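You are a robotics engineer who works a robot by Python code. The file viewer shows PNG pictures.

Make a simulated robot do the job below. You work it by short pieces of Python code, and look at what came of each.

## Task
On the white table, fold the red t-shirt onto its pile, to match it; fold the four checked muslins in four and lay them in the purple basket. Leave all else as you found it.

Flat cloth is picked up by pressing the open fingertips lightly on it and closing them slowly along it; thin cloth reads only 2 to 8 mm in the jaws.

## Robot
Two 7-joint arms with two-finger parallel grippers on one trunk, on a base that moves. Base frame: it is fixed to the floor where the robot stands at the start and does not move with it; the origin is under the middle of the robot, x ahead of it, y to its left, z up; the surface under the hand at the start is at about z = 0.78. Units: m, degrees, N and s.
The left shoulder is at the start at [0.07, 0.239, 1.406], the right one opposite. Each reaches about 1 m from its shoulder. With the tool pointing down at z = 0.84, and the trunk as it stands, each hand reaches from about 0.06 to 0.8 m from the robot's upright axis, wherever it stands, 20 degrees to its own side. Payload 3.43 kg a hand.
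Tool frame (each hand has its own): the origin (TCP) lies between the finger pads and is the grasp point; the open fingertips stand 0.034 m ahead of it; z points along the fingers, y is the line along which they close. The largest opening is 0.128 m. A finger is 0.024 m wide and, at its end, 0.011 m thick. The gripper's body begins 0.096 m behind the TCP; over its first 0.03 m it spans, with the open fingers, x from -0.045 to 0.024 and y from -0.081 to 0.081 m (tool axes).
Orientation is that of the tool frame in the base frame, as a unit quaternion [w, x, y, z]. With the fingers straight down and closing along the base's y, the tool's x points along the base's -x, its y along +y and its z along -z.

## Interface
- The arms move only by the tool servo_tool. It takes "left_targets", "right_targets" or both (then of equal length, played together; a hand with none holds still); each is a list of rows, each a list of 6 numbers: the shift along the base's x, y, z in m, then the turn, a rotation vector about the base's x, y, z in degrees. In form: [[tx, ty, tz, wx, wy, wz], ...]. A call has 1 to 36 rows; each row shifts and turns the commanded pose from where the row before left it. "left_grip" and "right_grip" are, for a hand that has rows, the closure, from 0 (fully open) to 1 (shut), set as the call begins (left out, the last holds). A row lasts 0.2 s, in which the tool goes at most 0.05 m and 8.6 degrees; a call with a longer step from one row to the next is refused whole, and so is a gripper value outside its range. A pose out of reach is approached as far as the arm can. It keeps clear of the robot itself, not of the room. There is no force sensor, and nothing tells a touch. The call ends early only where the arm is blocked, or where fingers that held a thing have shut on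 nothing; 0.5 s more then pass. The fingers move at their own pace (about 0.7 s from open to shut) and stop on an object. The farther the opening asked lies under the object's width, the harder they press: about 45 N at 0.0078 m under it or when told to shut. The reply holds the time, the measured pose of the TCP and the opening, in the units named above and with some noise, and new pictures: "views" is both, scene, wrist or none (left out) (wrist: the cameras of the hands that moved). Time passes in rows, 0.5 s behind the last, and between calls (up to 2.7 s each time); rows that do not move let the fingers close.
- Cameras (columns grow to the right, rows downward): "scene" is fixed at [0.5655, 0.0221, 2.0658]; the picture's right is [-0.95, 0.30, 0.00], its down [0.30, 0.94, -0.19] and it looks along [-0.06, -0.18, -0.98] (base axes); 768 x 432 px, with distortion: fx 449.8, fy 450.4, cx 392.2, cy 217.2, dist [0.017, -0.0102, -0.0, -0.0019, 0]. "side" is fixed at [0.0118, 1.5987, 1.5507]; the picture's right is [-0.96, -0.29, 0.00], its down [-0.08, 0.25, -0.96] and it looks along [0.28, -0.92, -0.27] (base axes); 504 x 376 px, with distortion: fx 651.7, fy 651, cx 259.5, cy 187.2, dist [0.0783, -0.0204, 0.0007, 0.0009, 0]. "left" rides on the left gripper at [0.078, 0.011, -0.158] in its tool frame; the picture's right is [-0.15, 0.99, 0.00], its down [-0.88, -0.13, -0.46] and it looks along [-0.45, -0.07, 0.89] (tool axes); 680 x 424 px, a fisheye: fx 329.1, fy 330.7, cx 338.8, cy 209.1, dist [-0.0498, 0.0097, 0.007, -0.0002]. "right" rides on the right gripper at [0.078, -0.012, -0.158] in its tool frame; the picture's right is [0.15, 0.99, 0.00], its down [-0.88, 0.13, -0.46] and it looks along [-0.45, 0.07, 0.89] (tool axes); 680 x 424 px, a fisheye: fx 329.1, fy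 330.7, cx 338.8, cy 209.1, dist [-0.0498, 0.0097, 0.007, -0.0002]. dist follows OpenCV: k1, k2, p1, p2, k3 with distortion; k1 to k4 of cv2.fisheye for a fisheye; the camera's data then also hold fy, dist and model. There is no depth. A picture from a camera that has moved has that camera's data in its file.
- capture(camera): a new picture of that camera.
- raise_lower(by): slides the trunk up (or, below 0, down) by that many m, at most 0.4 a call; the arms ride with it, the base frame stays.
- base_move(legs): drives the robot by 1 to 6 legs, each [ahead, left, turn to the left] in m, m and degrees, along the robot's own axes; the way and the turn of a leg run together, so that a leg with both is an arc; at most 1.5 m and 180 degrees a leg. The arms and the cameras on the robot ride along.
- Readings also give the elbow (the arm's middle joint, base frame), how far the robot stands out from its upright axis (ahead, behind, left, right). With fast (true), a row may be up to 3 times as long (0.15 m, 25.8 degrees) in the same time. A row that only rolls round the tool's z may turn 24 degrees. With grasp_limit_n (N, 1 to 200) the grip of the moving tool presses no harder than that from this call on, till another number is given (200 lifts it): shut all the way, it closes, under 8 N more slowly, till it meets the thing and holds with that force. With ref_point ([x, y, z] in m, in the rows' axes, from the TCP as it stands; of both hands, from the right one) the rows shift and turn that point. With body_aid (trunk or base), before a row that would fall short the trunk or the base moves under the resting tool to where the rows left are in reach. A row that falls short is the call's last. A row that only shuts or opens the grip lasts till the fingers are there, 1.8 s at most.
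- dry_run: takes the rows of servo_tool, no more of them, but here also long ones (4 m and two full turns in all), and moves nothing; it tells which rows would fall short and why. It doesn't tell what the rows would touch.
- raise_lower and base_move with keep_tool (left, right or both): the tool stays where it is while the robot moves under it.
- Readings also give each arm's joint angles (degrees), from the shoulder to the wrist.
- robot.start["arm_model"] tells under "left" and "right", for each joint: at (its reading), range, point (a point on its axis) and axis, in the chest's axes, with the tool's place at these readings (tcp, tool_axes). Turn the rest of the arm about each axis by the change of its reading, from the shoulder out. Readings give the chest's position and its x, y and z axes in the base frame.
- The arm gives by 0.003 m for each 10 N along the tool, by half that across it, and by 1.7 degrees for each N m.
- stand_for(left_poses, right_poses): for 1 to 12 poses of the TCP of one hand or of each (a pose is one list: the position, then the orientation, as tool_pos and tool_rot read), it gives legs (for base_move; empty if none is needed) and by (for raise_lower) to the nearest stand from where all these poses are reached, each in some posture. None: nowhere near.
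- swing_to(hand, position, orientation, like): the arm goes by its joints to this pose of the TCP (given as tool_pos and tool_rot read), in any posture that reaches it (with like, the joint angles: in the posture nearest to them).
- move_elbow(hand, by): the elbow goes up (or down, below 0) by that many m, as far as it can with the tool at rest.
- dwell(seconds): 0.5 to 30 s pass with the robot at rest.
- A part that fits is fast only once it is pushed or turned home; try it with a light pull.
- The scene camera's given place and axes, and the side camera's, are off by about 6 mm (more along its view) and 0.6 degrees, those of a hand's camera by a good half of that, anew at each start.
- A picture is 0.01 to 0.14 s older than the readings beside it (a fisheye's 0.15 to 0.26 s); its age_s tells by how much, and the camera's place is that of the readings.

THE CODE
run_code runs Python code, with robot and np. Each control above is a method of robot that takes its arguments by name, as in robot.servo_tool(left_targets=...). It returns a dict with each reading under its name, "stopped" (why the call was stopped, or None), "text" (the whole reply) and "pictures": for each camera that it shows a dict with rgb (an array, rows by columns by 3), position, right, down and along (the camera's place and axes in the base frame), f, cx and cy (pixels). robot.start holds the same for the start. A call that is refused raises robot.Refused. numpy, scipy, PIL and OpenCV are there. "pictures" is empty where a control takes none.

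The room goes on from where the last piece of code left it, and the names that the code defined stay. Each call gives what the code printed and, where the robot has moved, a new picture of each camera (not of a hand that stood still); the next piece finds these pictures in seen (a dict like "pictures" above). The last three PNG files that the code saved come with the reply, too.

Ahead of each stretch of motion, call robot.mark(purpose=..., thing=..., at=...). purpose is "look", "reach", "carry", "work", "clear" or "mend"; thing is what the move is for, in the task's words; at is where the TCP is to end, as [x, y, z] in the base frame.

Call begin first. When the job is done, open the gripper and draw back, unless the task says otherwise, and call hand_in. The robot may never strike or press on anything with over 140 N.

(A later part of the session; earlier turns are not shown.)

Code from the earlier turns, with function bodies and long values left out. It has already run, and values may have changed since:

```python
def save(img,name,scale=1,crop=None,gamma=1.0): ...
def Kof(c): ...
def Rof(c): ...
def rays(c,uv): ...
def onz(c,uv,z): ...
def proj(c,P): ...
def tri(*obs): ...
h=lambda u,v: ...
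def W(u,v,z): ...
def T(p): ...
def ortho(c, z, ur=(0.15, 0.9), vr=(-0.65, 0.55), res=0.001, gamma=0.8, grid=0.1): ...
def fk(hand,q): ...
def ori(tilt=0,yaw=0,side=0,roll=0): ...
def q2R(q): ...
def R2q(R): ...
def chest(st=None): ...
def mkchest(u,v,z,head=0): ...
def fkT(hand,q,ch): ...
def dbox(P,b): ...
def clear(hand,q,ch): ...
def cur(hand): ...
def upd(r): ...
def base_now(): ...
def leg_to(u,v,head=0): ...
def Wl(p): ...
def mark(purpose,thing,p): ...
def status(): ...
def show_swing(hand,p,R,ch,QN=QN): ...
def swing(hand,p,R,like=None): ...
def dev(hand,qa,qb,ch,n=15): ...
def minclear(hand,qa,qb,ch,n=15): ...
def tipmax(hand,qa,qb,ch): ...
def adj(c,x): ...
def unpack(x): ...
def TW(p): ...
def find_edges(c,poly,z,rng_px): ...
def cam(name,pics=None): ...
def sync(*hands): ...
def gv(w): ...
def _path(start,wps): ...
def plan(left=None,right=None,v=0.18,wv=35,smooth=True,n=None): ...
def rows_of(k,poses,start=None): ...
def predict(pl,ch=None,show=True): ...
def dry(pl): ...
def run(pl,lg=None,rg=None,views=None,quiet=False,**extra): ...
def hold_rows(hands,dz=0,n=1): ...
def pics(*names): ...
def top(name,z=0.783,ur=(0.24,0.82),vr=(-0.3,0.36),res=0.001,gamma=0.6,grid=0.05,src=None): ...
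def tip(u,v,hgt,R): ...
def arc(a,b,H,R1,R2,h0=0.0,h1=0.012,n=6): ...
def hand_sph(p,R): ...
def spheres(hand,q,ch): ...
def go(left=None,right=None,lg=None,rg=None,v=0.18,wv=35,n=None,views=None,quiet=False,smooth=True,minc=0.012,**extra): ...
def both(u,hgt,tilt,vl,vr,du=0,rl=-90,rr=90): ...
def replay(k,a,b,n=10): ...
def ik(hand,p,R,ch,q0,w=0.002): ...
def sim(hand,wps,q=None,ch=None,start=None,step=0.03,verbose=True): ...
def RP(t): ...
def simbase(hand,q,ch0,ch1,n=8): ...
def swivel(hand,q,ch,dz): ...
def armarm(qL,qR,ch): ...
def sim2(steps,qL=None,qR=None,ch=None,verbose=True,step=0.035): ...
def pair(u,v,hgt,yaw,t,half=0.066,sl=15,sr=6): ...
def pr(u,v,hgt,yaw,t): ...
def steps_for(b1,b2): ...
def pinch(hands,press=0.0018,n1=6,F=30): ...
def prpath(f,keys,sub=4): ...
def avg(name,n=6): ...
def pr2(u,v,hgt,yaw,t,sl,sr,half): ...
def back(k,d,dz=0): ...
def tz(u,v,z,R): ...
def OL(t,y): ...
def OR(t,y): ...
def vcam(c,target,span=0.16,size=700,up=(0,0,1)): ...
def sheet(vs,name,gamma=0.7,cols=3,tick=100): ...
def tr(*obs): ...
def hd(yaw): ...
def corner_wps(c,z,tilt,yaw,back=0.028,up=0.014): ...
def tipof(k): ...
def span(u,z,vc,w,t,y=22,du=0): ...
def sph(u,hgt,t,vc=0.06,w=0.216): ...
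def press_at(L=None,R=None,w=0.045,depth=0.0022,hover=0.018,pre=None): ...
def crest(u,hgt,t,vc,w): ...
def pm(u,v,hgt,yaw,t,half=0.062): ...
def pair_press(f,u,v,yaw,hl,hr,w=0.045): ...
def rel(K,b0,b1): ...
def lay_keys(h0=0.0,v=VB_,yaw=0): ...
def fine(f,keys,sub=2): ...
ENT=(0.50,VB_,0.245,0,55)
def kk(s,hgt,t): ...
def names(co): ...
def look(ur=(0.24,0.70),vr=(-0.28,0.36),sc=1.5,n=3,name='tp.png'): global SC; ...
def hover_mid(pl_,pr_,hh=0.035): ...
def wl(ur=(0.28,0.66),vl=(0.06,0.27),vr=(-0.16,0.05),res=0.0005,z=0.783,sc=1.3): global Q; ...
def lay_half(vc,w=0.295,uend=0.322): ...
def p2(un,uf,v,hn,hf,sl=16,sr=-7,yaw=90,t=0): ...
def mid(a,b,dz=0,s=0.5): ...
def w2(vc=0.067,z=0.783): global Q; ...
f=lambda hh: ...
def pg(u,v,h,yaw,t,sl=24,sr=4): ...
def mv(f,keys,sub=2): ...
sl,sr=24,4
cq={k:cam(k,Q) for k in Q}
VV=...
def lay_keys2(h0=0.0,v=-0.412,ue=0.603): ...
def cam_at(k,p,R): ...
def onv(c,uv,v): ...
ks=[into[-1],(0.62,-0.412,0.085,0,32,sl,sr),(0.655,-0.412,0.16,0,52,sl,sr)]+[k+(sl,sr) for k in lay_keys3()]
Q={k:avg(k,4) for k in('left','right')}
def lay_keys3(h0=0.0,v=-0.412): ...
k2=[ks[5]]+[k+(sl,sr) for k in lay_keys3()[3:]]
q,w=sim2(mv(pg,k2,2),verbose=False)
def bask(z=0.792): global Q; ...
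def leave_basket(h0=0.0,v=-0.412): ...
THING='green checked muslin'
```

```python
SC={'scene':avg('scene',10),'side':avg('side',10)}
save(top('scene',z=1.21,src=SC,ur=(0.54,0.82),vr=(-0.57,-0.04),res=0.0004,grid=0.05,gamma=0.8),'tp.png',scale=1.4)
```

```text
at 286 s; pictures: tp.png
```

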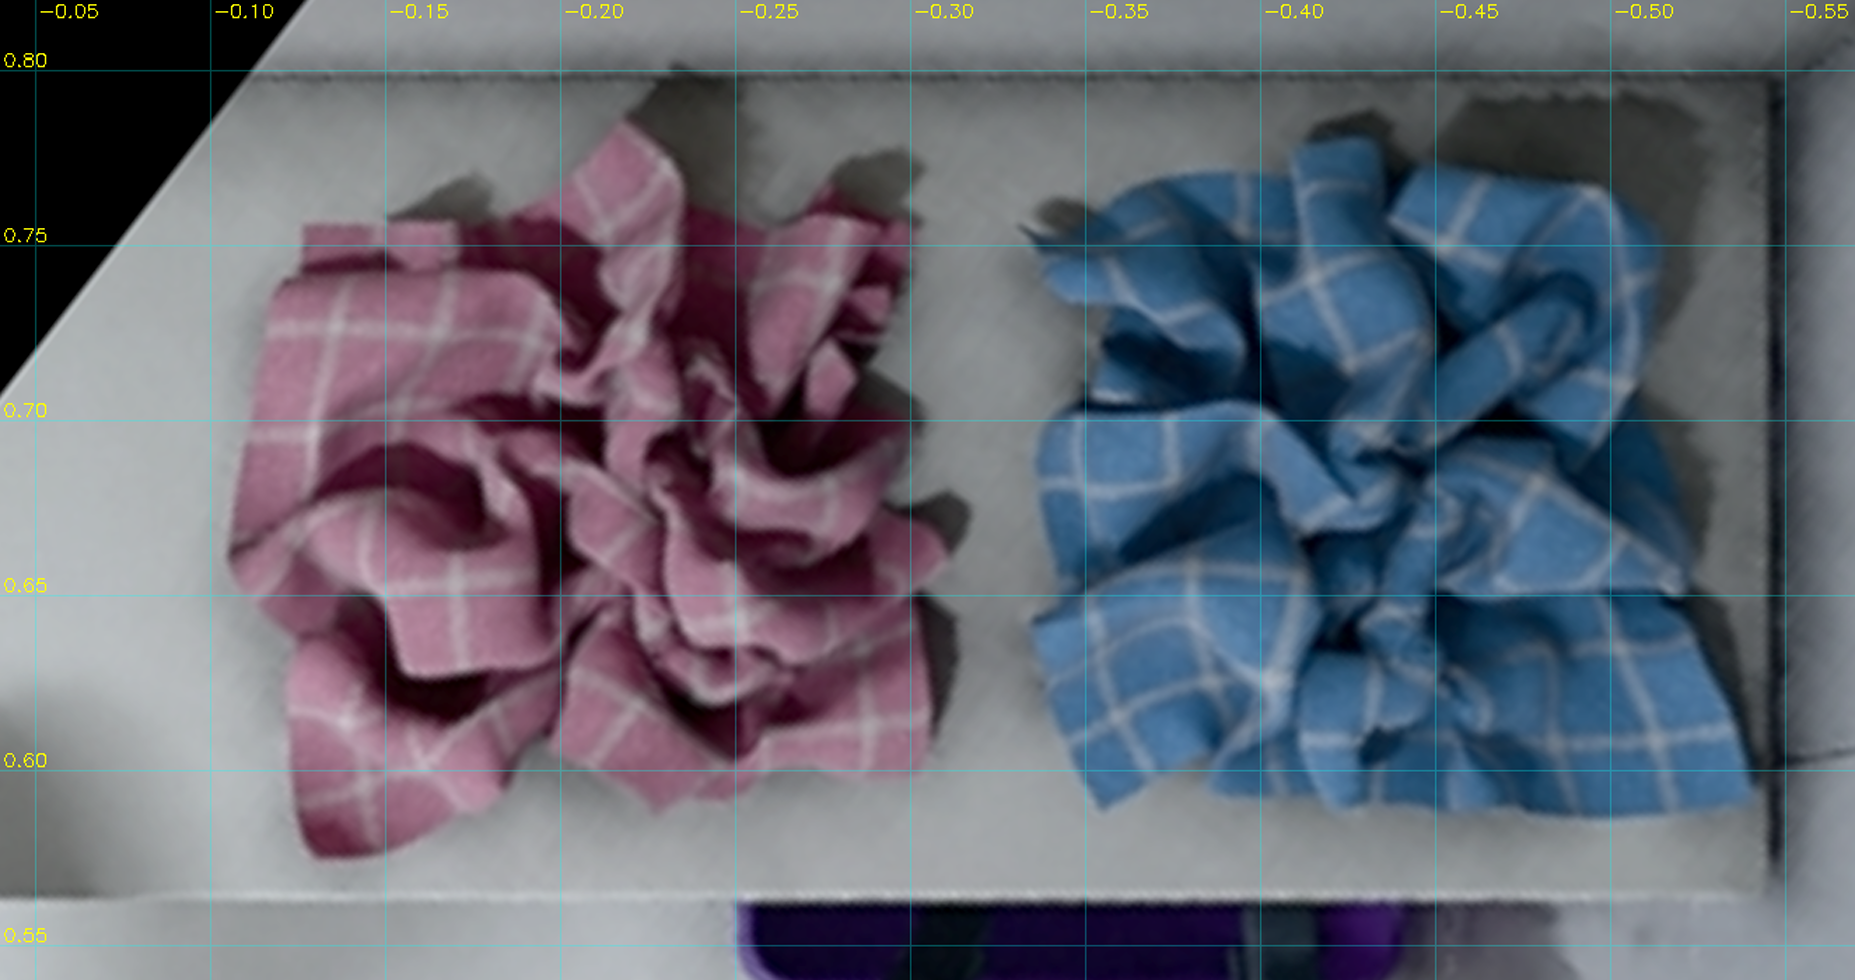

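```python
cL=np.array([0.585,-0.133]); cR=np.array([0.608,-0.295])
def trial(yl,yr,t=35,verbose=True):
    hl=tz(cL[0]-0.02,cL[1]+0.012,1.265,ori(t-3,yl)); hr=tz(cR[0]-0.035,cR[1]-0.005,1.265,ori(t-3,yr))
    WL=[tz(0.47,-0.29,1.04,ori(52,-26,0,-70)),tz(0.47,-0.17,1.2,ori(45,-28,0,-30)),tz(0.51,-0.125,1.265,ori(38,yl,0,-8)),hl]
    WR=[tz(0.47,-0.44,1.04,ori(52,-5,0,-75)),tz(0.47,-0.36,1.2,ori(45,0,0,-35)),tz(0.51,-0.315,1.265,ori(38,yr,0,-10)),hr]
    st=[('m',a,b) for a,b in zip(WL,WR)]+[('m',tz(*cL,1.205,ori(t,yl)),tz(*cR,1.205,ori(t,yr)))]
    q,w=sim2(st,verbose=verbose); print(yl,yr,{a_:b for a_,b in w.items() if b<0.06}); return WL,WR
WL,WR=trial(-35,5)
WL,WR=trial(-30,15)
```

```text
m L [ 0.45 -0.28  1.06] [  82    3 -115  112   23  -90   47] [0.47 0.05 1.33] R [ 0.44 -0.44  1.06] [ 13  18  -8 122  21 -78  79] [-0.02 -0.41  1.01] {'arms': 0.032, '_p': (4, 10)}
m L [ 0.45 -0.16  1.22] [  87   23  -90  135   43 -101   69] [0.5  0.19 1.39] R [ 0.45 -0.36  1.22] [  41   23  -24  131   34 -108   62] [ 0.12 -0.49  1.12] {'rwall': -0.013}
m L [ 0.49 -0.11  1.29] [ 90  35 -77 131  61 -93  70] [0.5  0.28 1.41] R [ 0.49 -0.32  1.29] [  62   24  -38  120   50 -109   47] [ 0.2  -0.52  1.24] {'rwall': -0.037}
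m L [ 0.55 -0.11  1.29] [ 90  36 -75 119  67 -90  65] [0.49 0.29 1.41] R [ 0.56 -0.3   1.29] [  69   18  -43  103   51 -107   33] [ 0.24 -0.49  1.28] {'rwall': -0.024}
m L [ 0.57 -0.12  1.23] [ 83  36 -78 118  57 -85  65] [0.49 0.29 1.37] R [ 0.59 -0.3   1.23] [ 63  18 -46 100  44 -97  31] [ 0.23 -0.48  1.24] {'rwall': -0.005}
-35 5 {'llid': 0.048, 'rwall': -0.037, 'arms': 0.032, '-err': 0.05}
m L [ 0.45 -0.28  1.06] [  82    3 -115  112   23  -90   47] [0.47 0.05 1.33] R [ 0.44 -0.44  1.06] [ 13  18  -8 122  21 -78  79] [-0.02 -0.41  1.01] {'arms': 0.032, '_p': (4, 10)}
m L [ 0.45 -0.16  1.22] [  87   23  -90  135   43 -101   69] [0.5  0.19 1.39] R [ 0.45 -0.36  1.22] [  41   23  -24  131   34 -108   62] [ 0.12 -0.49  1.12] {'rwall': -0.013}
m L [ 0.49 -0.11  1.29] [ 90  33 -77 131  60 -97  75] [0.5  0.26 1.41] R [ 0.49 -0.32  1.29] [  58   22  -30  118   53 -109   33] [ 0.2  -0.51  1.22] {'rwall': -0.028}
m L [ 0.55 -0.11  1.29] [ 89  34 -74 119  66 -94  71] [0.5  0.27 1.41] R [ 0.56 -0.3   1.29] [  66   17  -37  101   53 -107   20] [ 0.24 -0.48  1.26] {'rwall': -0.015}
m L [ 0.57 -0.12  1.23] [ 83  34 -78 118  56 -89  71] [0.5  0.28 1.37] R [ 0.59 -0.3   1.23] [ 60  16 -39  98  47 -97  17] [ 0.23 -0.47  1.22] {'rwall': 0.003}
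-30 15 {'llid': 0.056, 'rwall': -0.028, 'arms': 0.032, '-err': 0.05}
at 286 s; pictures: none, as the robot has not moved
```

```python
def trial(B,yl,yr,t=35,verbose=True,zc=1.405):
    hl=tz(cL[0]-0.02,cL[1]+0.012,1.265,ori(t-3,yl)); hr=tz(cR[0]-0.035,cR[1]-0.005,1.265,ori(t-3,yr))
    WL=[tz(0.47,-0.04,1.10,ori(50,-15,0,-65)),tz(0.48,-0.08,1.22,ori(42,-25,0,-25)),hl]
    WR=[tz(0.48,-0.19,1.10,ori(50,8,0,-65)),tz(0.49,-0.26,1.22,ori(42,8,0,-25)),hr]
    st=[('b',mkchest(B[0],B[1],zc,B[2]),False)]+[('m',a,b) for a,b in zip(WL,WR)]+[('m',tz(*cL,1.205,ori(t,yl)),tz(*cR,1.205,ori(t,yr)))]
    q,w=sim2(st,verbose=verbose); print(B,yl,yr,{a_:b for a_,b in w.items() if b<0.06}); return WL,WR
WL,WR=trial((-0.2,0.12,0),-35,5)
WL,WR=trial((-0.2,0.12,0),-30,15)
WL,WR=trial((-0.2,0.14,-5),-35,10)
```

```text
b L [0.49 0.01 1.  ] [  78    1 -119   88   18  -69   40] [0.28 0.34 1.3 ] R [ 0.53 -0.11  1.  ] [ 20  11  -7 100  19 -67  81] [ 0.04 -0.2   1.02] {'arms': 0.025, '_p': (4, 10)}
m L [ 0.44 -0.03  1.12] [  89    0 -109  100   33  -74   37] [0.29 0.33 1.39] R [ 0.45 -0.19  1.12] [ 20  26  -5 121  26 -86  76] [ 0.03 -0.3   1.05] {'arms': 0.033, '_p': (2, 10)}
m L [ 0.46 -0.07  1.25] [ 91   1 -89  93  52 -75  47] [0.29 0.33 1.42] R [ 0.47 -0.26  1.25] [ 41  43 -11 114  47 -98  45] [ 0.1  -0.41  1.19] {}
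m L [ 0.55 -0.11  1.29] [ 93 -11 -78  55  70 -73  31] [0.28 0.25 1.43] R [ 0.56 -0.3   1.29] [  63   40  -25   87   50 -101   13] [ 0.18 -0.39  1.28] {}
m L [ 0.57 -0.12  1.23] [ 88 -12 -81  52  65 -65  31] [0.28 0.24 1.4 ] R [ 0.59 -0.3   1.23] [ 58  38 -25  83  46 -91  11] [ 0.17 -0.37  1.25] {}
(-0.2, 0.12, 0) -35 5 {'arms': 0.025, '-err': 0.05}
b L [0.49 0.01 1.  ] [  78    1 -119   88   18  -69   40] [0.28 0.34 1.3 ] R [ 0.53 -0.11  1.  ] [ 20  11  -7 100  19 -67  81] [ 0.04 -0.2   1.02] {'arms': 0.025, '_p': (4, 10)}
m L [ 0.44 -0.03  1.12] [  89    0 -109  100   33  -74   37] [0.29 0.33 1.39] R [ 0.45 -0.19  1.12] [ 20  26  -5 121  26 -86  76] [ 0.03 -0.3   1.05] {'arms': 0.033, '_p': (2, 10)}
m L [ 0.46 -0.07  1.25] [ 91   1 -89  93  52 -75  47] [0.29 0.33 1.42] R [ 0.47 -0.26  1.25] [ 41  43 -11 114  47 -98  45] [ 0.1  -0.41  1.19] {}
m L [ 0.55 -0.11  1.29] [ 93 -12 -79  55  68 -74  37] [0.28 0.24 1.44] R [ 0.56 -0.3   1.29] [  63   41  -23   84   55 -100    2] [ 0.18 -0.39  1.28] {}
m L [ 0.57 -0.12  1.23] [ 88 -13 -82  52  63 -67  38] [0.28 0.23 1.4 ] R [ 0.59 -0.3   1.23] [ 58  39 -24  80  52 -90  -1] [ 0.17 -0.38  1.25] {}
(-0.2, 0.12, 0) -30 15 {'arms': 0.025, '-err': 0.05}
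b L [ 0.47 -0.03  1.  ] [  78    1 -119   88   18  -69   40] [0.3  0.31 1.3 ] R [ 0.5  -0.15  1.  ] [ 20  11  -7 100  19 -67  81] [ 0.01 -0.2   1.02] {'arms': 0.025, '_p': (4, 10)}
m L [ 0.44 -0.03  1.12] [  89    3 -109  101   33  -77   39] [0.31 0.33 1.39] R [ 0.45 -0.19  1.12] [ 24  24  -8 117  27 -84  73] [ 0.02 -0.29  1.06] {'arms': 0.035, '_p': (2, 10)}
m L [ 0.46 -0.07  1.25] [ 91   4 -90  95  51 -77  50] [0.31 0.33 1.42] R [ 0.47 -0.26  1.25] [ 45  39 -16 110  47 -96  41] [ 0.09 -0.39  1.19] {}
m L [ 0.55 -0.11  1.29] [ 93  -6 -79  58  69 -74  35] [0.3  0.26 1.43] R [ 0.56 -0.3   1.29] [ 67  35 -27  79  52 -98   4] [ 0.16 -0.37  1.29] {}
m L [ 0.57 -0.12  1.23] [ 88  -7 -81  56  64 -67  35] [0.3  0.25 1.39] R [ 0.59 -0.3   1.23] [ 62  33 -28  75  49 -88   1] [ 0.16 -0.36  1.26] {}
(-0.2, 0.14, -5) -35 10 {'arms': 0.025, '-err': 0.05}
at 286 s; pictures: none, as the robot has not moved
```

```python
THING='pink checked muslin'
WL,WR=trial((-0.2,0.12,0),-33,12,verbose=False)
mark('reach',THING,tz(*cL,1.205,ori(35,-33))[0])
r=upd(robot.base_move(legs=[leg_to(-0.2,0.12,0)])); sync(); print(r.get('stopped'),base_now())
q,w=sim2([('m',a,b) for a,b in zip(WL,WR)],verbose=False); print({a_:b for a_,b in w.items() if b<0.06}); assert min(w.values())>0.018
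r=go(left=WL,right=WR,lg=0.036,rg=0.036,v=0.2,wv=42)
def shelf_look(pl_,pr_,span=0.16):
    global Q,cq,VV
    Q={k:avg(k,5) for k in('left','right','scene','side')}; cq={k:cam(k,Q) for k in Q}
    a=(pl_[0],pl_[1],1.21); b=(pr_[0],pr_[1],1.21)
    VV=[vcam(cq['left'],a,span,600),vcam(cq['right'],a,span,600),vcam(cq['scene'],a,span,600,up=(1,0,0)),vcam(cq['right'],b,span,600),vcam(cq['left'],b,span,600),vcam(cq['scene'],b,span,600,up=(1,0,0))]
    sheet(VV,'v.png',cols=3,gamma=0.65)
shelf_look((0.60,-0.14),(0.615,-0.285))
```

```text
(-0.2, 0.12, 0) -33 12 {'arms': 0.025, '-err': 0.05}
None (np.float64(-0.1969370492865457), np.float64(0.11709042923445388), np.float64(0.10000000000000142))
{'arms': 0.033, '-err': 0.05}
left [ 0.5507 -0.112   1.2934] err mm [ 0.8 -0.8 -0.4] deg 0.2 w 0.0361 q [ 92. -10. -78.  60.  67. -75.  37.] elb [0.29 0.26 1.43]
right [ 0.5555 -0.3041  1.2937] err mm [ 0.2 -0.4 -0.1] deg 0.3 w 0.0359 q [  62.   43.  -24.   88.   56. -100.    8.] elb [ 0.17 -0.4   1.28]
at 292 s; pictures: scene, right, left, side, v.png
```

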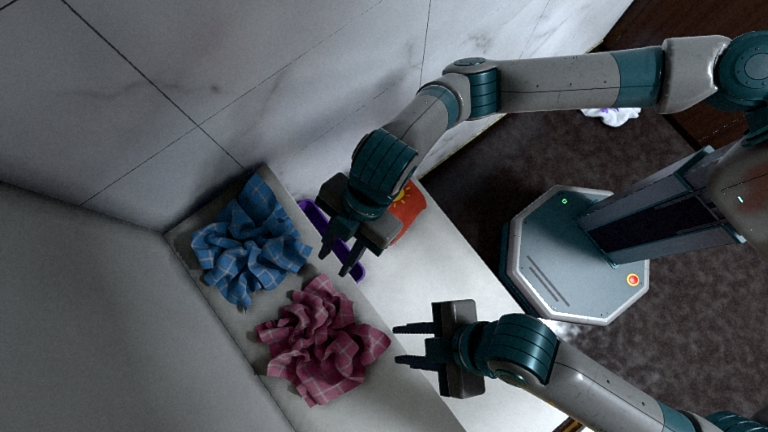

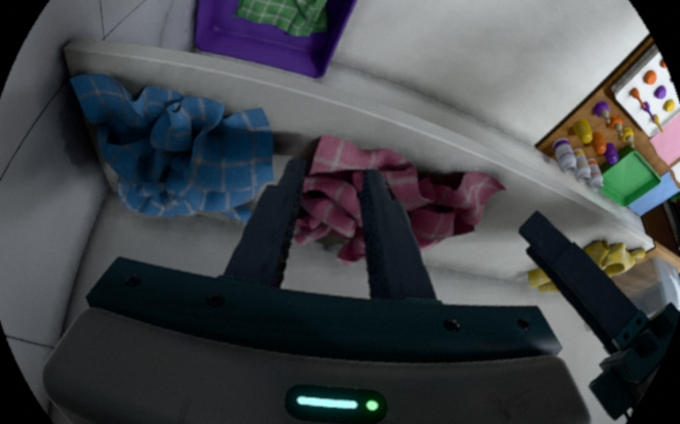

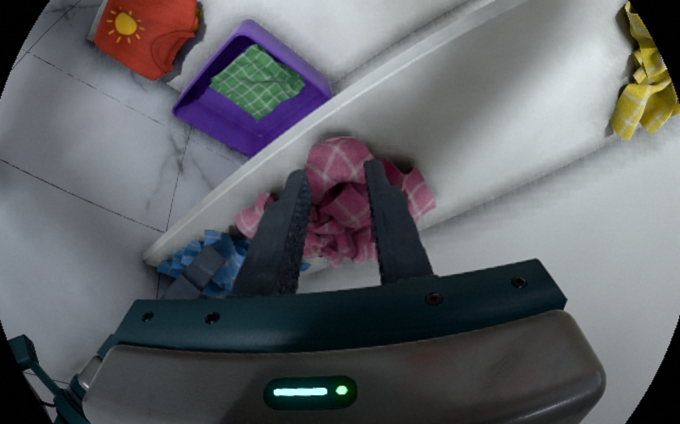

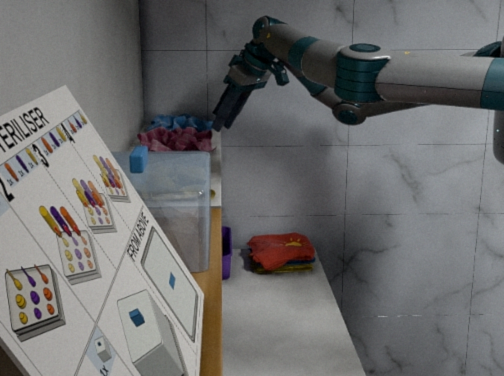

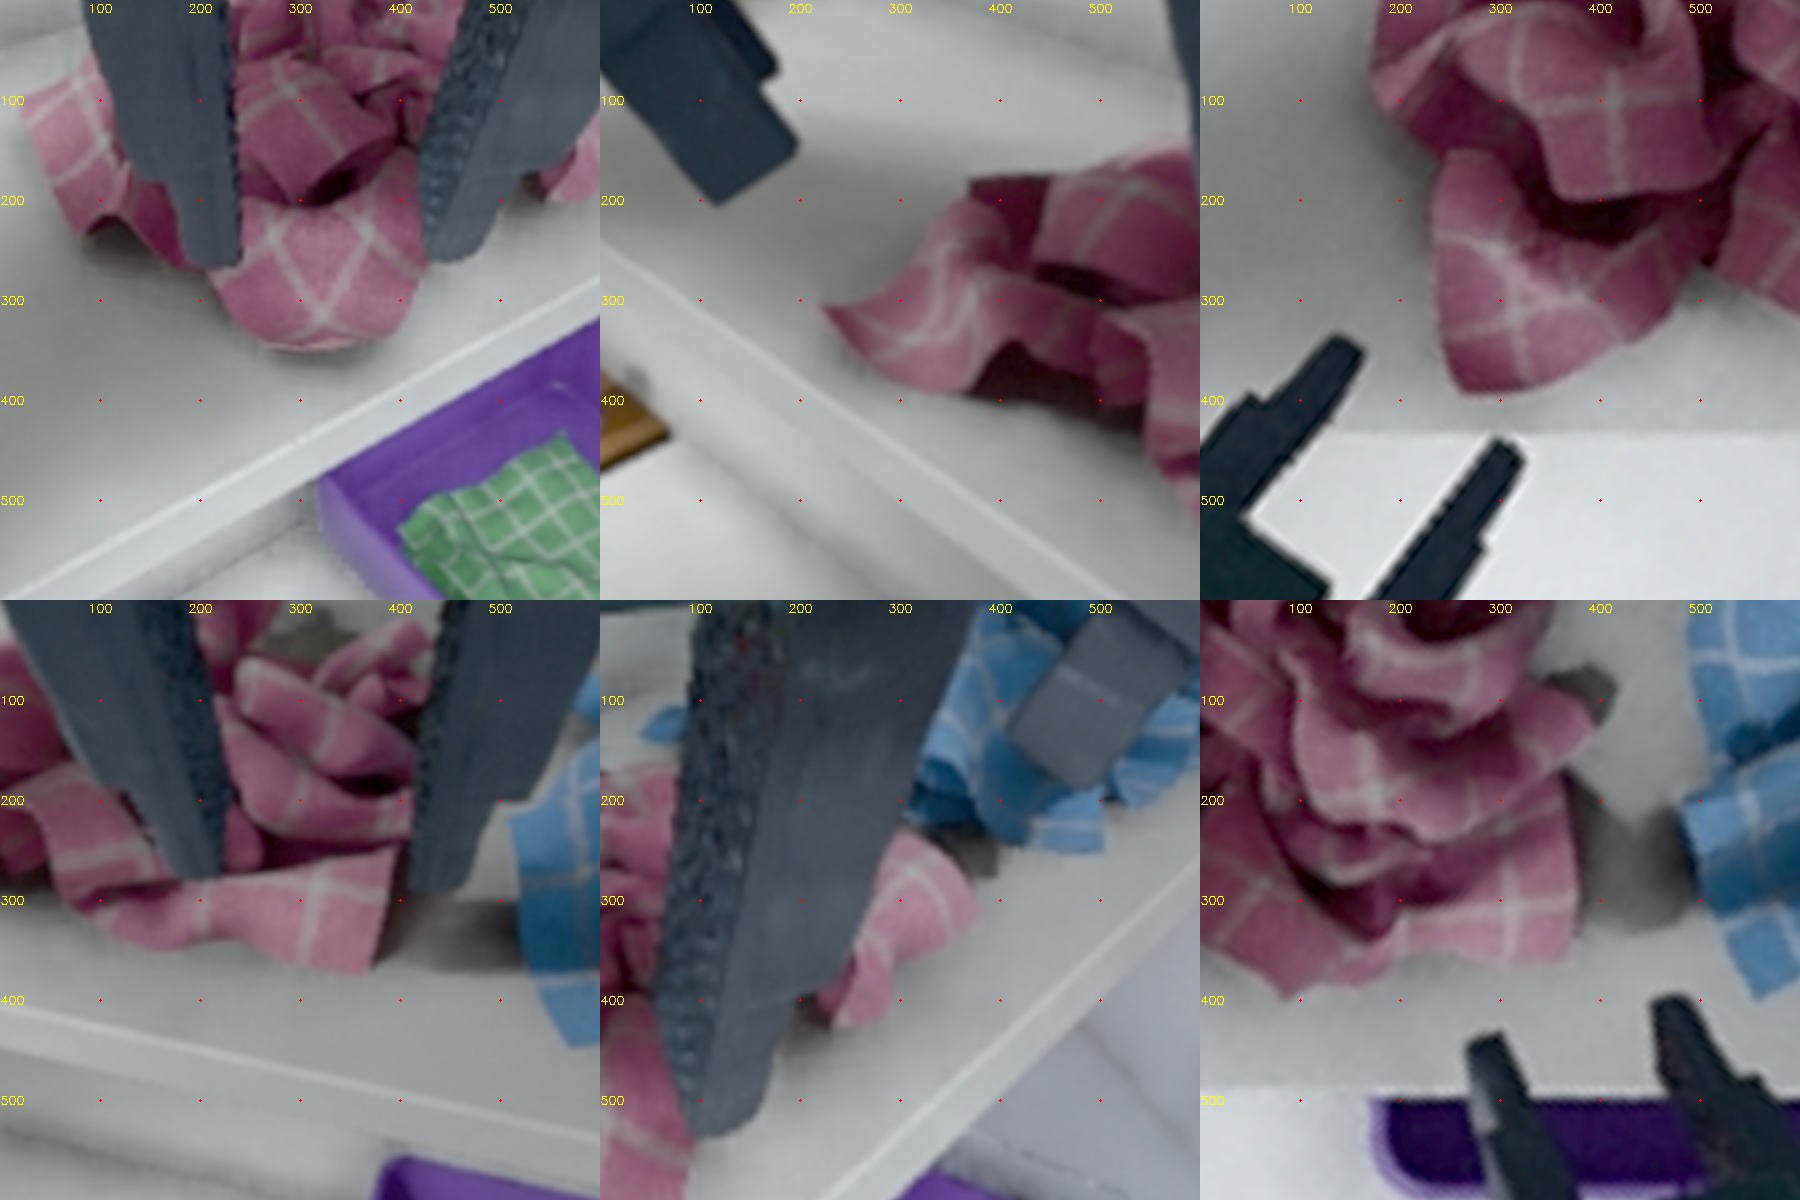

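```python
print('L tip',tr((VV[0],(318,343)),(VV[1],(222,305)),(VV[2],(262,392))))
print('L cross',tr((VV[0],(322,320)),(VV[2],(318,328))))
print('L ridge cross l',tr((VV[0],(272,232)),(VV[2],(298,260))))
print('L ridge cross r',tr((VV[0],(367,232)),(VV[2],(375,310))))
print('R tip',tr((VV[3],(372,372)),(VV[5],(370,360)),(VV[4],(378,318))))
print('R cross',tr((VV[3],(313,312)),(VV[5],(308,312)),(VV[4],(315,272))))
print('R ridge',tr((VV[3],(393,247)),(VV[5],(378,265))))
```

```text
L tip (array([ 0.578 , -0.1311,  1.2146]), [0.0016, 0.0022, 0.0028])
L cross (array([ 0.5935, -0.1438,  1.2054]), [0.001, 0.001])
L ridge cross l (array([ 0.6099, -0.1394,  1.2268]), [0.0011, 0.0011])
L ridge cross r (array([ 0.5965, -0.1599,  1.2259]), [0.0006, 0.0006])
R tip (array([ 0.6019, -0.3062,  1.1995]), [0.0023, 0.0022, 0.0014])
R cross (array([ 0.6113, -0.2887,  1.2142]), [0.0036, 0.0021, 0.0035])
R ridge (array([ 0.6236, -0.3055,  1.2253]), [0.0019, 0.0019])
at 292 s; pictures: none, as the robot has not moved
```

```python
WL=corner_wps((0.593,-0.142),1.2052,35,-36,back=0.02,up=0.02); WR=corner_wps((0.612,-0.287),1.2052,35,20,back=0.02,up=0.02)
q,w=sim2([('m',a,b) for a,b in zip(WL,WR)]); print({a_:b for a_,b in w.items() if b<0.06}); assert min(w.values())>0.018
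r=go(left=WL,right=WR,v=[0.1,0.06,0.04])
r=pinch(['left','right'],F=200)
```

```text
m L [ 0.56 -0.12  1.26] [ 89  -9 -79  59  65 -69  34] [0.29 0.26 1.41] R [ 0.57 -0.3   1.26] [ 59  42 -24  84  58 -92  -3] [ 0.17 -0.4   1.26] {}
m L [ 0.57 -0.13  1.25] [ 88 -12 -80  53  65 -66  30] [0.29 0.24 1.4 ] R [ 0.59 -0.3   1.25] [ 59  40 -25  81  56 -90  -4] [ 0.18 -0.39  1.26] {}
m L [ 0.58 -0.13  1.23] [ 87 -12 -80  51  65 -65  30] [0.29 0.23 1.39] R [ 0.59 -0.29  1.23] [ 59  40 -25  80  56 -89  -5] [ 0.18 -0.39  1.26] {}
{'arms': 0.059, '-err': 0.05}
left [ 0.5778 -0.1305  1.2346] err mm [0.5 0.1 1.5] deg 0.1 w 0.0363 q [ 88. -12. -81.  52.  66. -65.  30.] elb [0.29 0.24 1.4 ]
right [ 0.5936 -0.2933  1.2348] err mm [-0.1  0.4  1.7] deg 0.2 w 0.0359 q [ 59.  40. -25.  81.  56. -89.  -4.] elb [ 0.18 -0.39  1.26]
mid [0.0023, 0.0023]
left [ 0.5772 -0.1307  1.2346] err mm [ 0.  -0.2  0.5] deg 0.3 w 0.0023 q [ 88. -12. -81.  52.  66. -65.  30.] elb [0.29 0.24 1.4 ]
right [ 0.5936 -0.293   1.2348] err mm [-0.1  0.7  0.7] deg 0.3 w 0.0021 q [ 59.  40. -25.  80.  56. -90.  -4.] elb [ 0.18 -0.39  1.26]
at 298 s; pictures: scene, right, left, side
```

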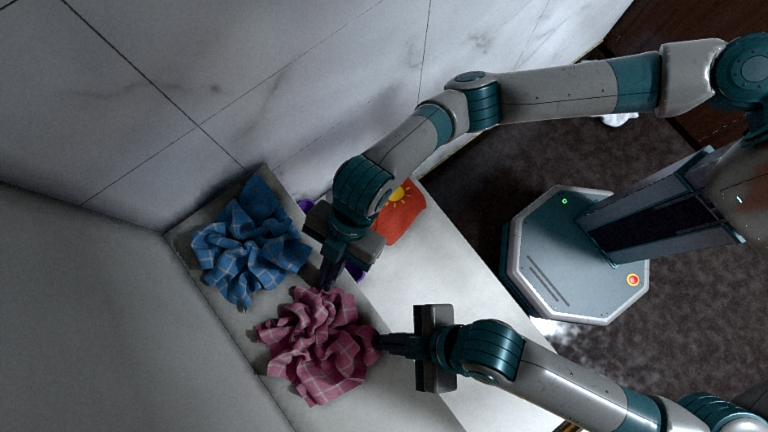

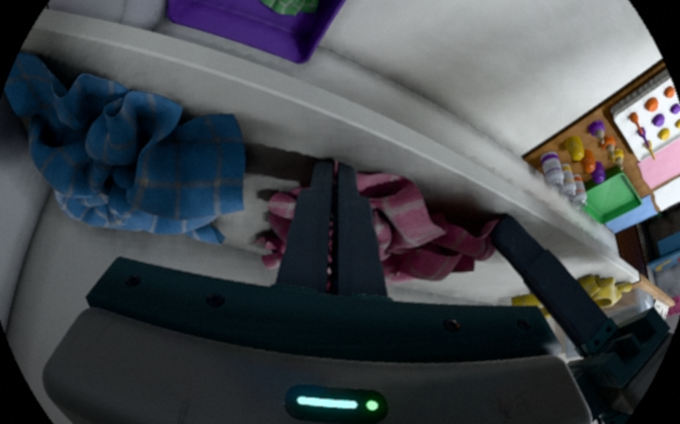

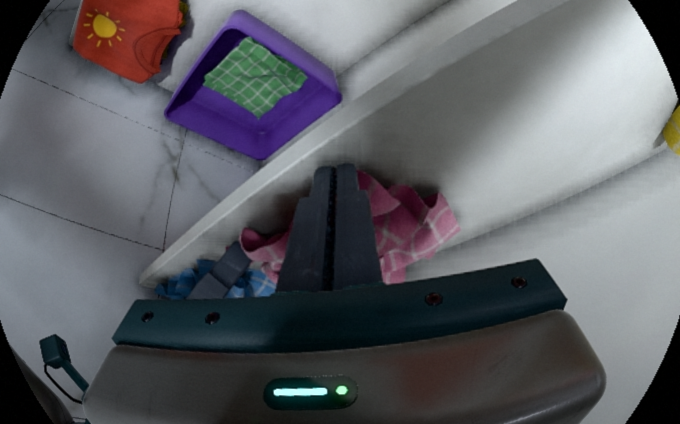

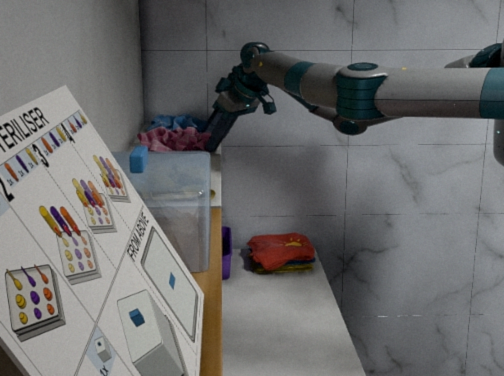

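```python
P_=[(tz(0.58,-0.10,1.25,ori(37,-32)),tz(0.595,-0.26,1.25,ori(37,20))),span(0.53,1.32,-0.08,0.20,45),span(0.44,1.385,0.02,0.225,56),span(0.39,1.37,0.05,0.23,58)]
q,w=sim2([('m',*p) for p in P_]+[('m',*sph(0.45,0.40,50,0.05,0.23))]); print({a_:b for a_,b in w.items() if b<0.06}); assert min(w.values())>0.018
mark('carry',THING,sph(0.315,0.01,33,0.05,0.25)[0][0])
r=go(left=[p[0] for p in P_],right=[p[1] for p in P_],v=0.18)
```

```text
m L [ 0.56 -0.09  1.28] [ 91  -5 -80  66  63 -70  41] [0.3  0.29 1.42] R [ 0.58 -0.27  1.28] [ 61  40 -24  87  57 -93   1] [ 0.18 -0.39  1.26] {}
m L [0.51 0.03 1.34] [ 94  13 -79  98  55 -81  63] [0.3  0.42 1.44] R [ 0.51 -0.19  1.34] [ 59  40 -21 108  58 -98  15] [ 0.18 -0.39  1.26] {}
m L [0.41 0.14 1.4 ] [ 96  30 -73 127  52 -87  73] [0.26 0.54 1.46] R [ 0.41 -0.1   1.4 ] [  61   36  -20  131   56 -105   34] [ 0.2  -0.37  1.26] {}
m L [0.36 0.18 1.39] [ 95  35 -73 139  50 -90  79] [0.24 0.58 1.45] R [ 0.37 -0.08  1.39] [  59   35  -21  141   55 -109   42] [ 0.2  -0.36  1.25] {'-err': 0.013}
m L [0.43 0.17 1.2 ] [ 79  36 -85 128  34 -77  73] [0.23 0.58 1.34] R [ 0.43 -0.07  1.2 ] [ 38  36 -28 131  38 -90  30] [ 0.12 -0.36  1.14] {}
{'-err': 0.013}
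Traceback (most recent call last):
  File "code129", line 2, in <module>
    q,w=sim2([('m',*p) for p in P_]+[('m',*sph(0.45,0.40,50,0.05,0.23))]); print({a_:b for a_,b in w.items() if b<0.06}); assert min(w.values())>0.018
                                                                                                                                 ^^^^^^^^^^^^^^^^^^^^^
AssertionError
at 298 s; pictures: none, as the robot has not moved
```

```python
P_=[(tz(0.58,-0.10,1.25,ori(37,-32)),tz(0.595,-0.26,1.25,ori(37,20))),span(0.53,1.31,-0.08,0.20,46),span(0.45,1.36,0.01,0.225,57),span(0.405,1.345,0.05,0.23,60)]
q,w=sim2([('m',*p) for p in P_]+[('m',*sph(0.45,0.40,50,0.05,0.23))]); print({a_:b for a_,b in w.items() if b<0.06}); assert min(w.values())>0.018
mark('carry',THING,sph(0.315,0.01,33,0.05,0.25)[0][0])
r=go(left=[p[0] for p in P_],right=[p[1] for p in P_],v=0.18)
```

```text
m L [ 0.56 -0.09  1.28] [ 91  -5 -80  66  63 -70  41] [0.3  0.29 1.42] R [ 0.58 -0.27  1.28] [ 61  40 -24  87  57 -93   1] [ 0.18 -0.39  1.26] {}
m L [0.51 0.03 1.33] [ 93  13 -79  99  53 -80  64] [0.3  0.42 1.43] R [ 0.51 -0.19  1.33] [ 57  40 -20 109  57 -96  15] [ 0.17 -0.39  1.25] {}
m L [0.42 0.13 1.38] [ 94  29 -76 127  47 -86  74] [0.26 0.54 1.44] R [ 0.42 -0.11  1.38] [  56   37  -18  131   53 -100   31] [ 0.18 -0.38  1.23] {}
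m L [0.38 0.18 1.36] [ 91  36 -76 139  43 -88  78] [0.24 0.58 1.42] R [ 0.38 -0.08  1.36] [  53   34  -20  141   49 -104   38] [ 0.18 -0.36  1.21] {'-err': 0.018}
m L [0.43 0.17 1.2 ] [ 79  36 -85 128  34 -77  73] [0.23 0.58 1.34] R [ 0.43 -0.07  1.2 ] [ 38  35 -27 131  38 -91  29] [ 0.12 -0.36  1.14] {}
{'-err': 0.018}
Traceback (most recent call last):
  File "code130", line 2, in <module>
    q,w=sim2([('m',*p) for p in P_]+[('m',*sph(0.45,0.40,50,0.05,0.23))]); print({a_:b for a_,b in w.items() if b<0.06}); assert min(w.values())>0.018
                                                                                                                                 ^^^^^^^^^^^^^^^^^^^^^
AssertionError
at 298 s; pictures: none, as the robot has not moved
```

```python
P_=[(tz(0.58,-0.10,1.25,ori(37,-32)),tz(0.595,-0.26,1.25,ori(37,20))),span(0.53,1.31,-0.08,0.20,46),span(0.46,1.38,0.01,0.225,55),span(0.425,1.385,0.05,0.23,55)]
q,w=sim2([('m',*p) for p in P_]+[('m',*sph(0.45,0.40,50,0.05,0.23))]); print({a_:b for a_,b in w.items() if b<0.06}); assert min(w.values())>0.018
mark('carry',THING,sph(0.315,0.01,33,0.05,0.25)[0][0])
r=go(left=[p[0] for p in P_],right=[p[1] for p in P_],v=0.18)
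```

```text
m L [ 0.56 -0.09  1.28] [ 91  -5 -80  66  63 -70  41] [0.3  0.29 1.42] R [ 0.58 -0.27  1.28] [ 61  40 -24  87  57 -93   1] [ 0.18 -0.39  1.26] {}
m L [0.51 0.03 1.33] [ 93  13 -79  99  53 -80  64] [0.3  0.42 1.43] R [ 0.51 -0.19  1.33] [ 57  40 -20 109  57 -96  15] [ 0.17 -0.39  1.25] {}
m L [0.43 0.13 1.4 ] [ 96  29 -74 123  52 -85  71] [0.26 0.53 1.45] R [ 0.43 -0.11  1.4 ] [  61   36  -20  127   55 -103   31] [ 0.19 -0.37  1.26] {}
m L [0.4  0.18 1.4 ] [ 97  35 -72 131  55 -87  72] [0.24 0.58 1.46] R [ 0.4  -0.08  1.4 ] [  63   33  -23  133   55 -109   39] [ 0.21 -0.35  1.27] {}
m L [0.43 0.17 1.2 ] [ 78  36 -84 128  34 -78  73] [0.23 0.58 1.33] R [ 0.43 -0.07  1.2 ] [ 39  36 -29 131  38 -90  30] [ 0.12 -0.36  1.14] {}
{'-err': 0.05}
left [0.3997 0.1758 1.4047] err mm [0.6 0.4 0.2] deg 0.3 w 0.0023 q [ 98.  35. -73. 131.  56. -86.  74.] elb [0.24 0.58 1.46]
right [ 0.4004 -0.0744  1.4049] err mm [1.2 1.  0.4] deg 0.4 w 0.0021 q [  68.   41.  -31.  134.   59. -100.   45.] elb [ 0.19 -0.39  1.31]
at 302 s; pictures: scene, right, left, side
```

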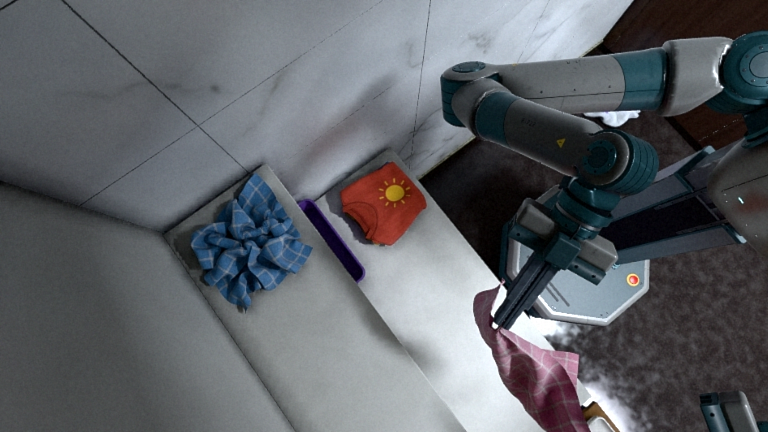

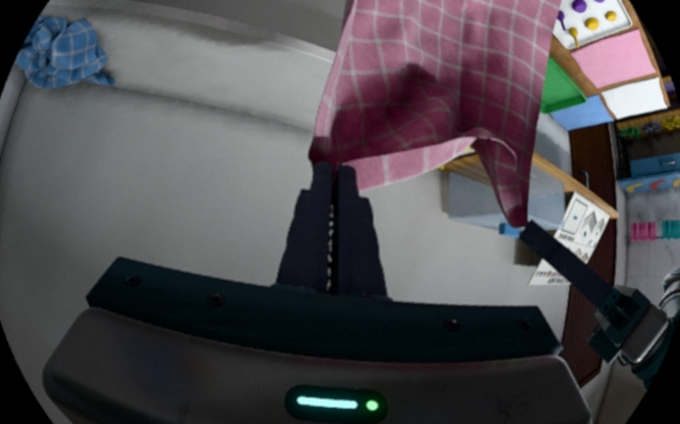

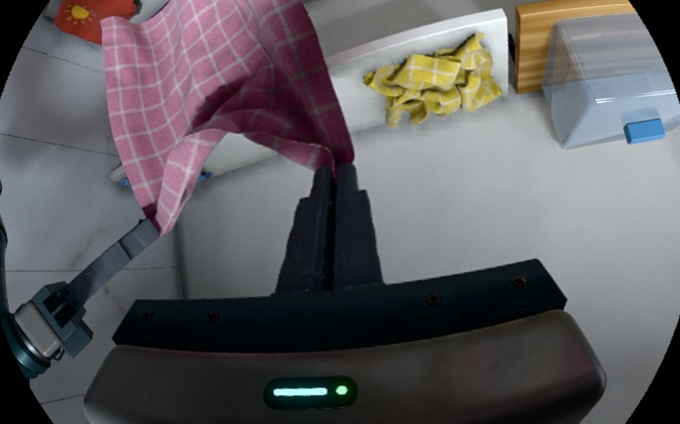

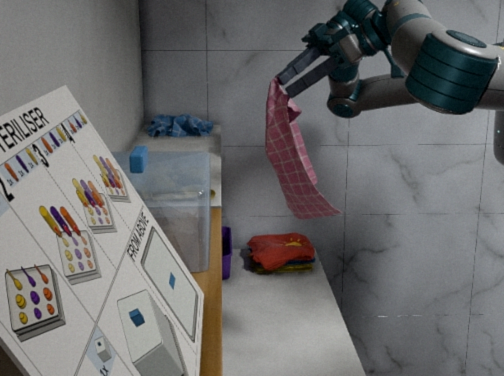

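```python
Q={k:avg(k,3) for k in('left','right','scene','side')}; cq={k:cam(k,Q) for k in Q}
tg=(0.43,0.05,1.30)
VV=[vcam(cq['left'],tg,0.42,640),vcam(cq['right'],tg,0.42,640),vcam(cq['side'],(0.43,0.05,1.22),0.5,640)]
sheet(VV,'v.png',cols=3,gamma=0.65)
```

```text
at 305 s; pictures: v.png
```

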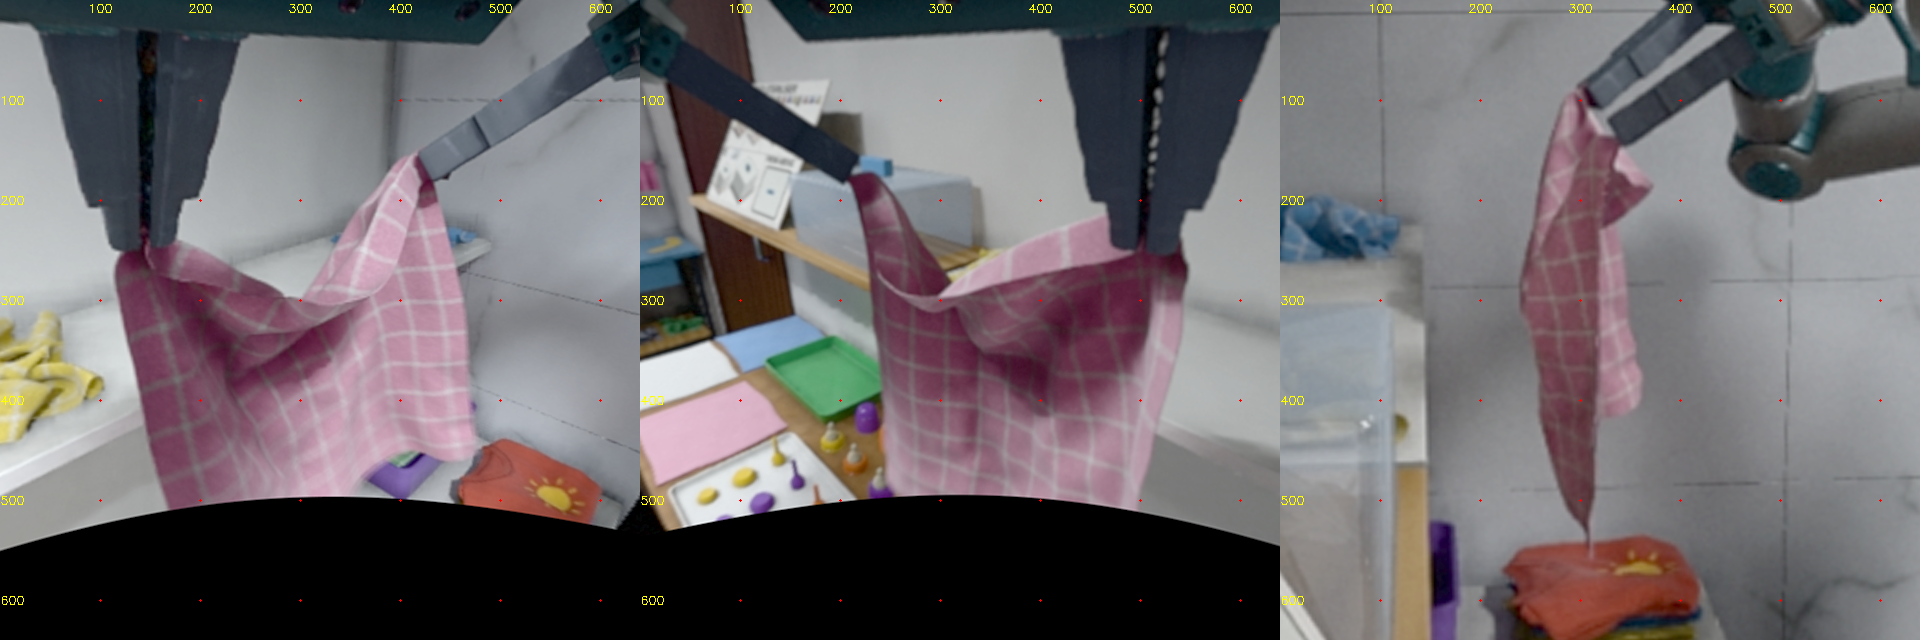

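```python
def lay_flat(w,vc=0.05,first=None,uend=0.325):
    ks=(first or [])+[(0.56,0.333,57,vc,w),(0.597,0.305,60,vc,w),(0.575,0.25,58,vc,w),(0.455,0.125,45,vc,w),(0.365,0.035,36,vc,w),(uend,0.010,33,vc,w)]
    P_=[sph(*k) for k in ks]
    q,ww=sim2([('m',*p) for p in P_],verbose=False);print({a_:b for a_,b in ww.items() if b<0.06}); assert min(ww.values())>0.018
    return go(left=[p[0] for p in P_],right=[p[1] for p in P_],v=0.18)
r=lay_flat(0.275,first=[(0.45,0.42,53,0.05,0.265),(0.50,0.36,55,0.05,0.275)])
look(ur=(0.24,0.60),vr=(-0.18,0.28),sc=2.8,n=6)
```

```text
{'lshelf': 0.03, 'rshelf': 0.03, '-err': 0.05}
clearance {('left', 'shelf'): 0.036, ('right', 'shelf'): 0.036}
left [0.3074 0.1954 0.8214] err mm [-0.4  1.   0.4] deg 0.2 w 0.0023 q [ 45.  32. -98. 108.   9. -63.  76.] elb [0.14 0.56 1.13]
right [ 0.3079 -0.0939  0.8211] err mm [0.  0.5 0.1] deg 0.1 w 0.0021 q [  9.  40. -46. 110.  17. -57.  31.] elb [-0.05 -0.38  1.07]
at 311 s; pictures: scene, right, left, side, tp.png
```

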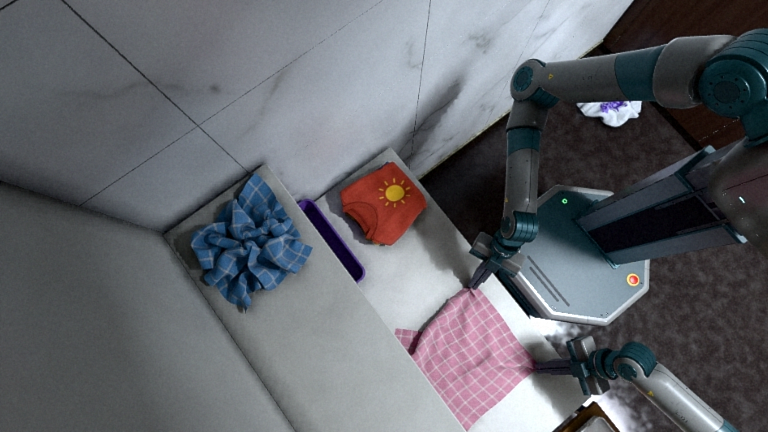

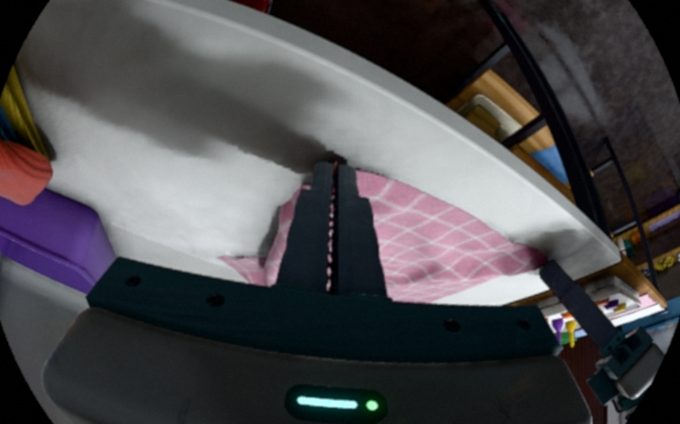

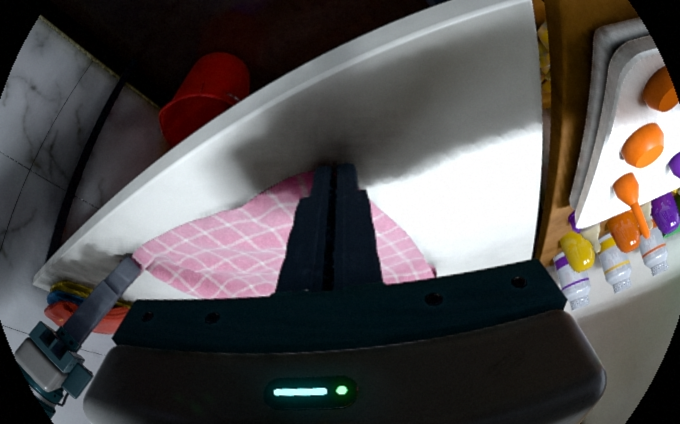

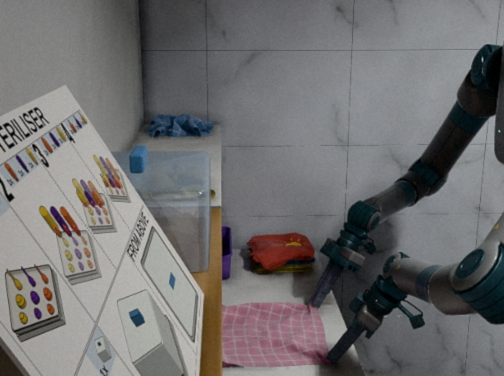

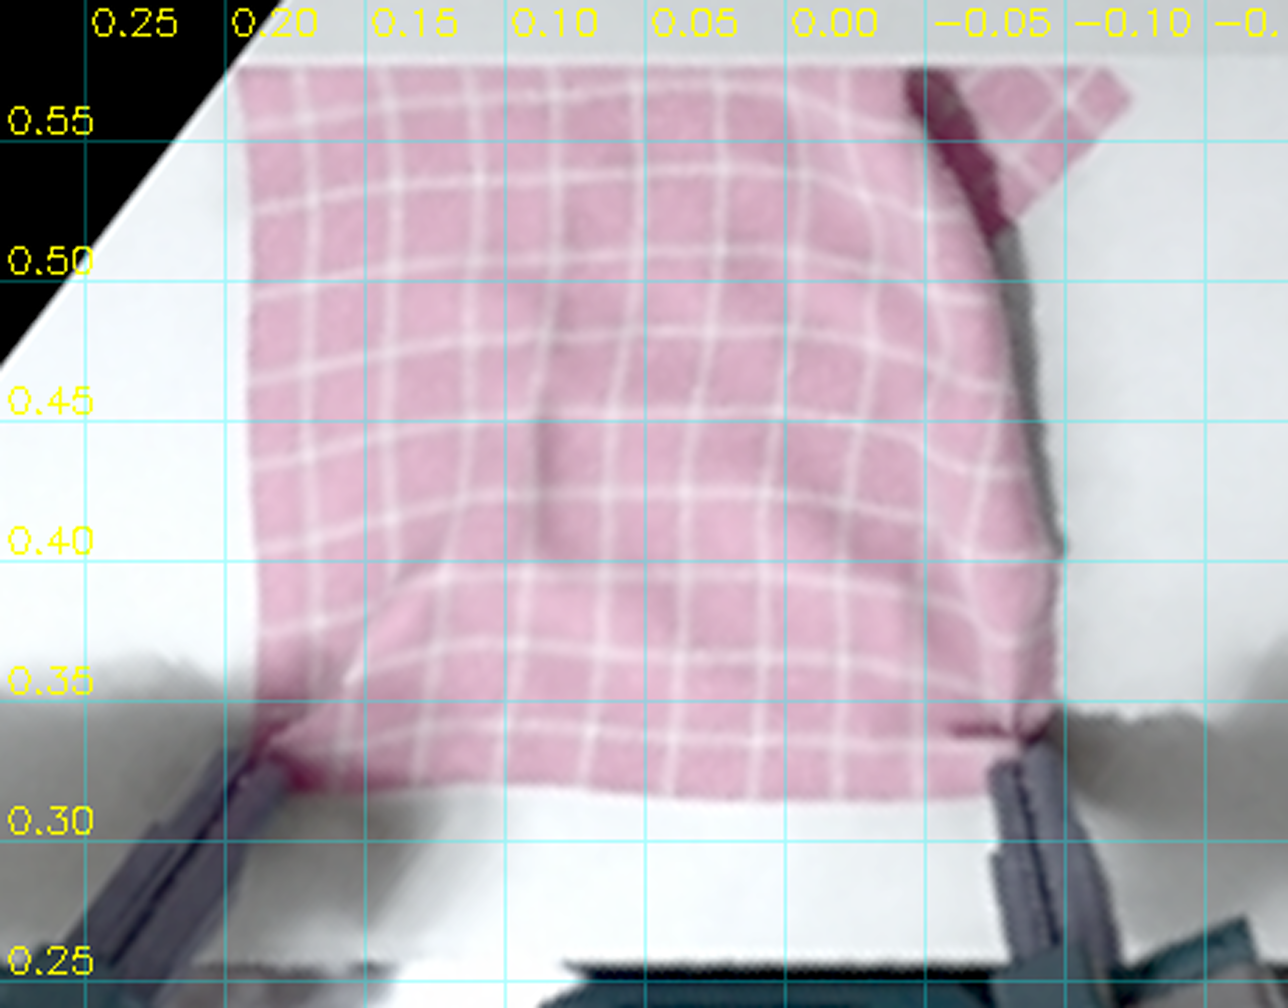

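```python
def sp2(u,h,t,vc,w,yl=-25,yr=45): return tip(u,vc+w/2,h,ori(t,yl)),tip(u,vc-w/2,h,ori(t,yr))
P_=[sp2(0.39,0.13,35,0.05,0.28,-23,32),sp2(0.49,0.35,42,0.05,0.287,-25,50)]
q,w=sim2([('m',*p) for p in P_]); print({a_:b for a_,b in w.items() if b<0.06}); assert min(w.values())>0.018
mark('mend',THING,P_[-1][0][0])
r=go(left=[p[0] for p in P_],right=[p[1] for p in P_],v=0.18)
def hang_look(z=1.0,u=0.5,vc=0.05):
    global Q,cq,VV
    Q={k:avg(k,3) for k in('left','right','scene','side')}; cq={k:cam(k,Q) for k in Q}
    VV=[vcam(cq['left'],(u,vc,z+0.04),0.45,480),vcam(cq['right'],(u,vc,z+0.04),0.45,480),vcam(cq['side'],(u,vc,z-0.03),0.5,480),vcam(cq['scene'],(u,vc,z),0.45,480,up=(1,0,0))]
    sheet(VV,'v.png',cols=4,gamma=0.65)
hang_look()
```

```text
m L [0.37 0.2  0.94] [ 57  35 -94 114  22 -66  70] [0.18 0.58 1.2 ] R [ 0.37 -0.1   0.94] [ 23  46 -46 114  37 -62  19] [ 0.02 -0.41  1.13] {}
m L [0.47 0.2  1.16] [ 77  37 -85 116  44 -68  60] [0.22 0.59 1.33] R [ 0.48 -0.11  1.16] [ 48  47 -40 106  73 -70  -8] [ 0.12 -0.42  1.22] {}
{'rwall': 0.054, '-err': 0.05}
left [0.4696 0.2035 1.1585] err mm [0.2 0.4 0.7] deg 0.2 w 0.0023 q [ 78.  38. -86. 117.  44. -68.  60.] elb [0.22 0.6  1.33]
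right [ 0.4757 -0.1105  1.1579] err mm [0.4 0.5 0.1] deg 0.4 w 0.0021 q [ 49.  49. -42. 107.  74. -68.  -7.] elb [ 0.11 -0.43  1.23]
at 316 s; pictures: scene, right, left, side, v.png
```

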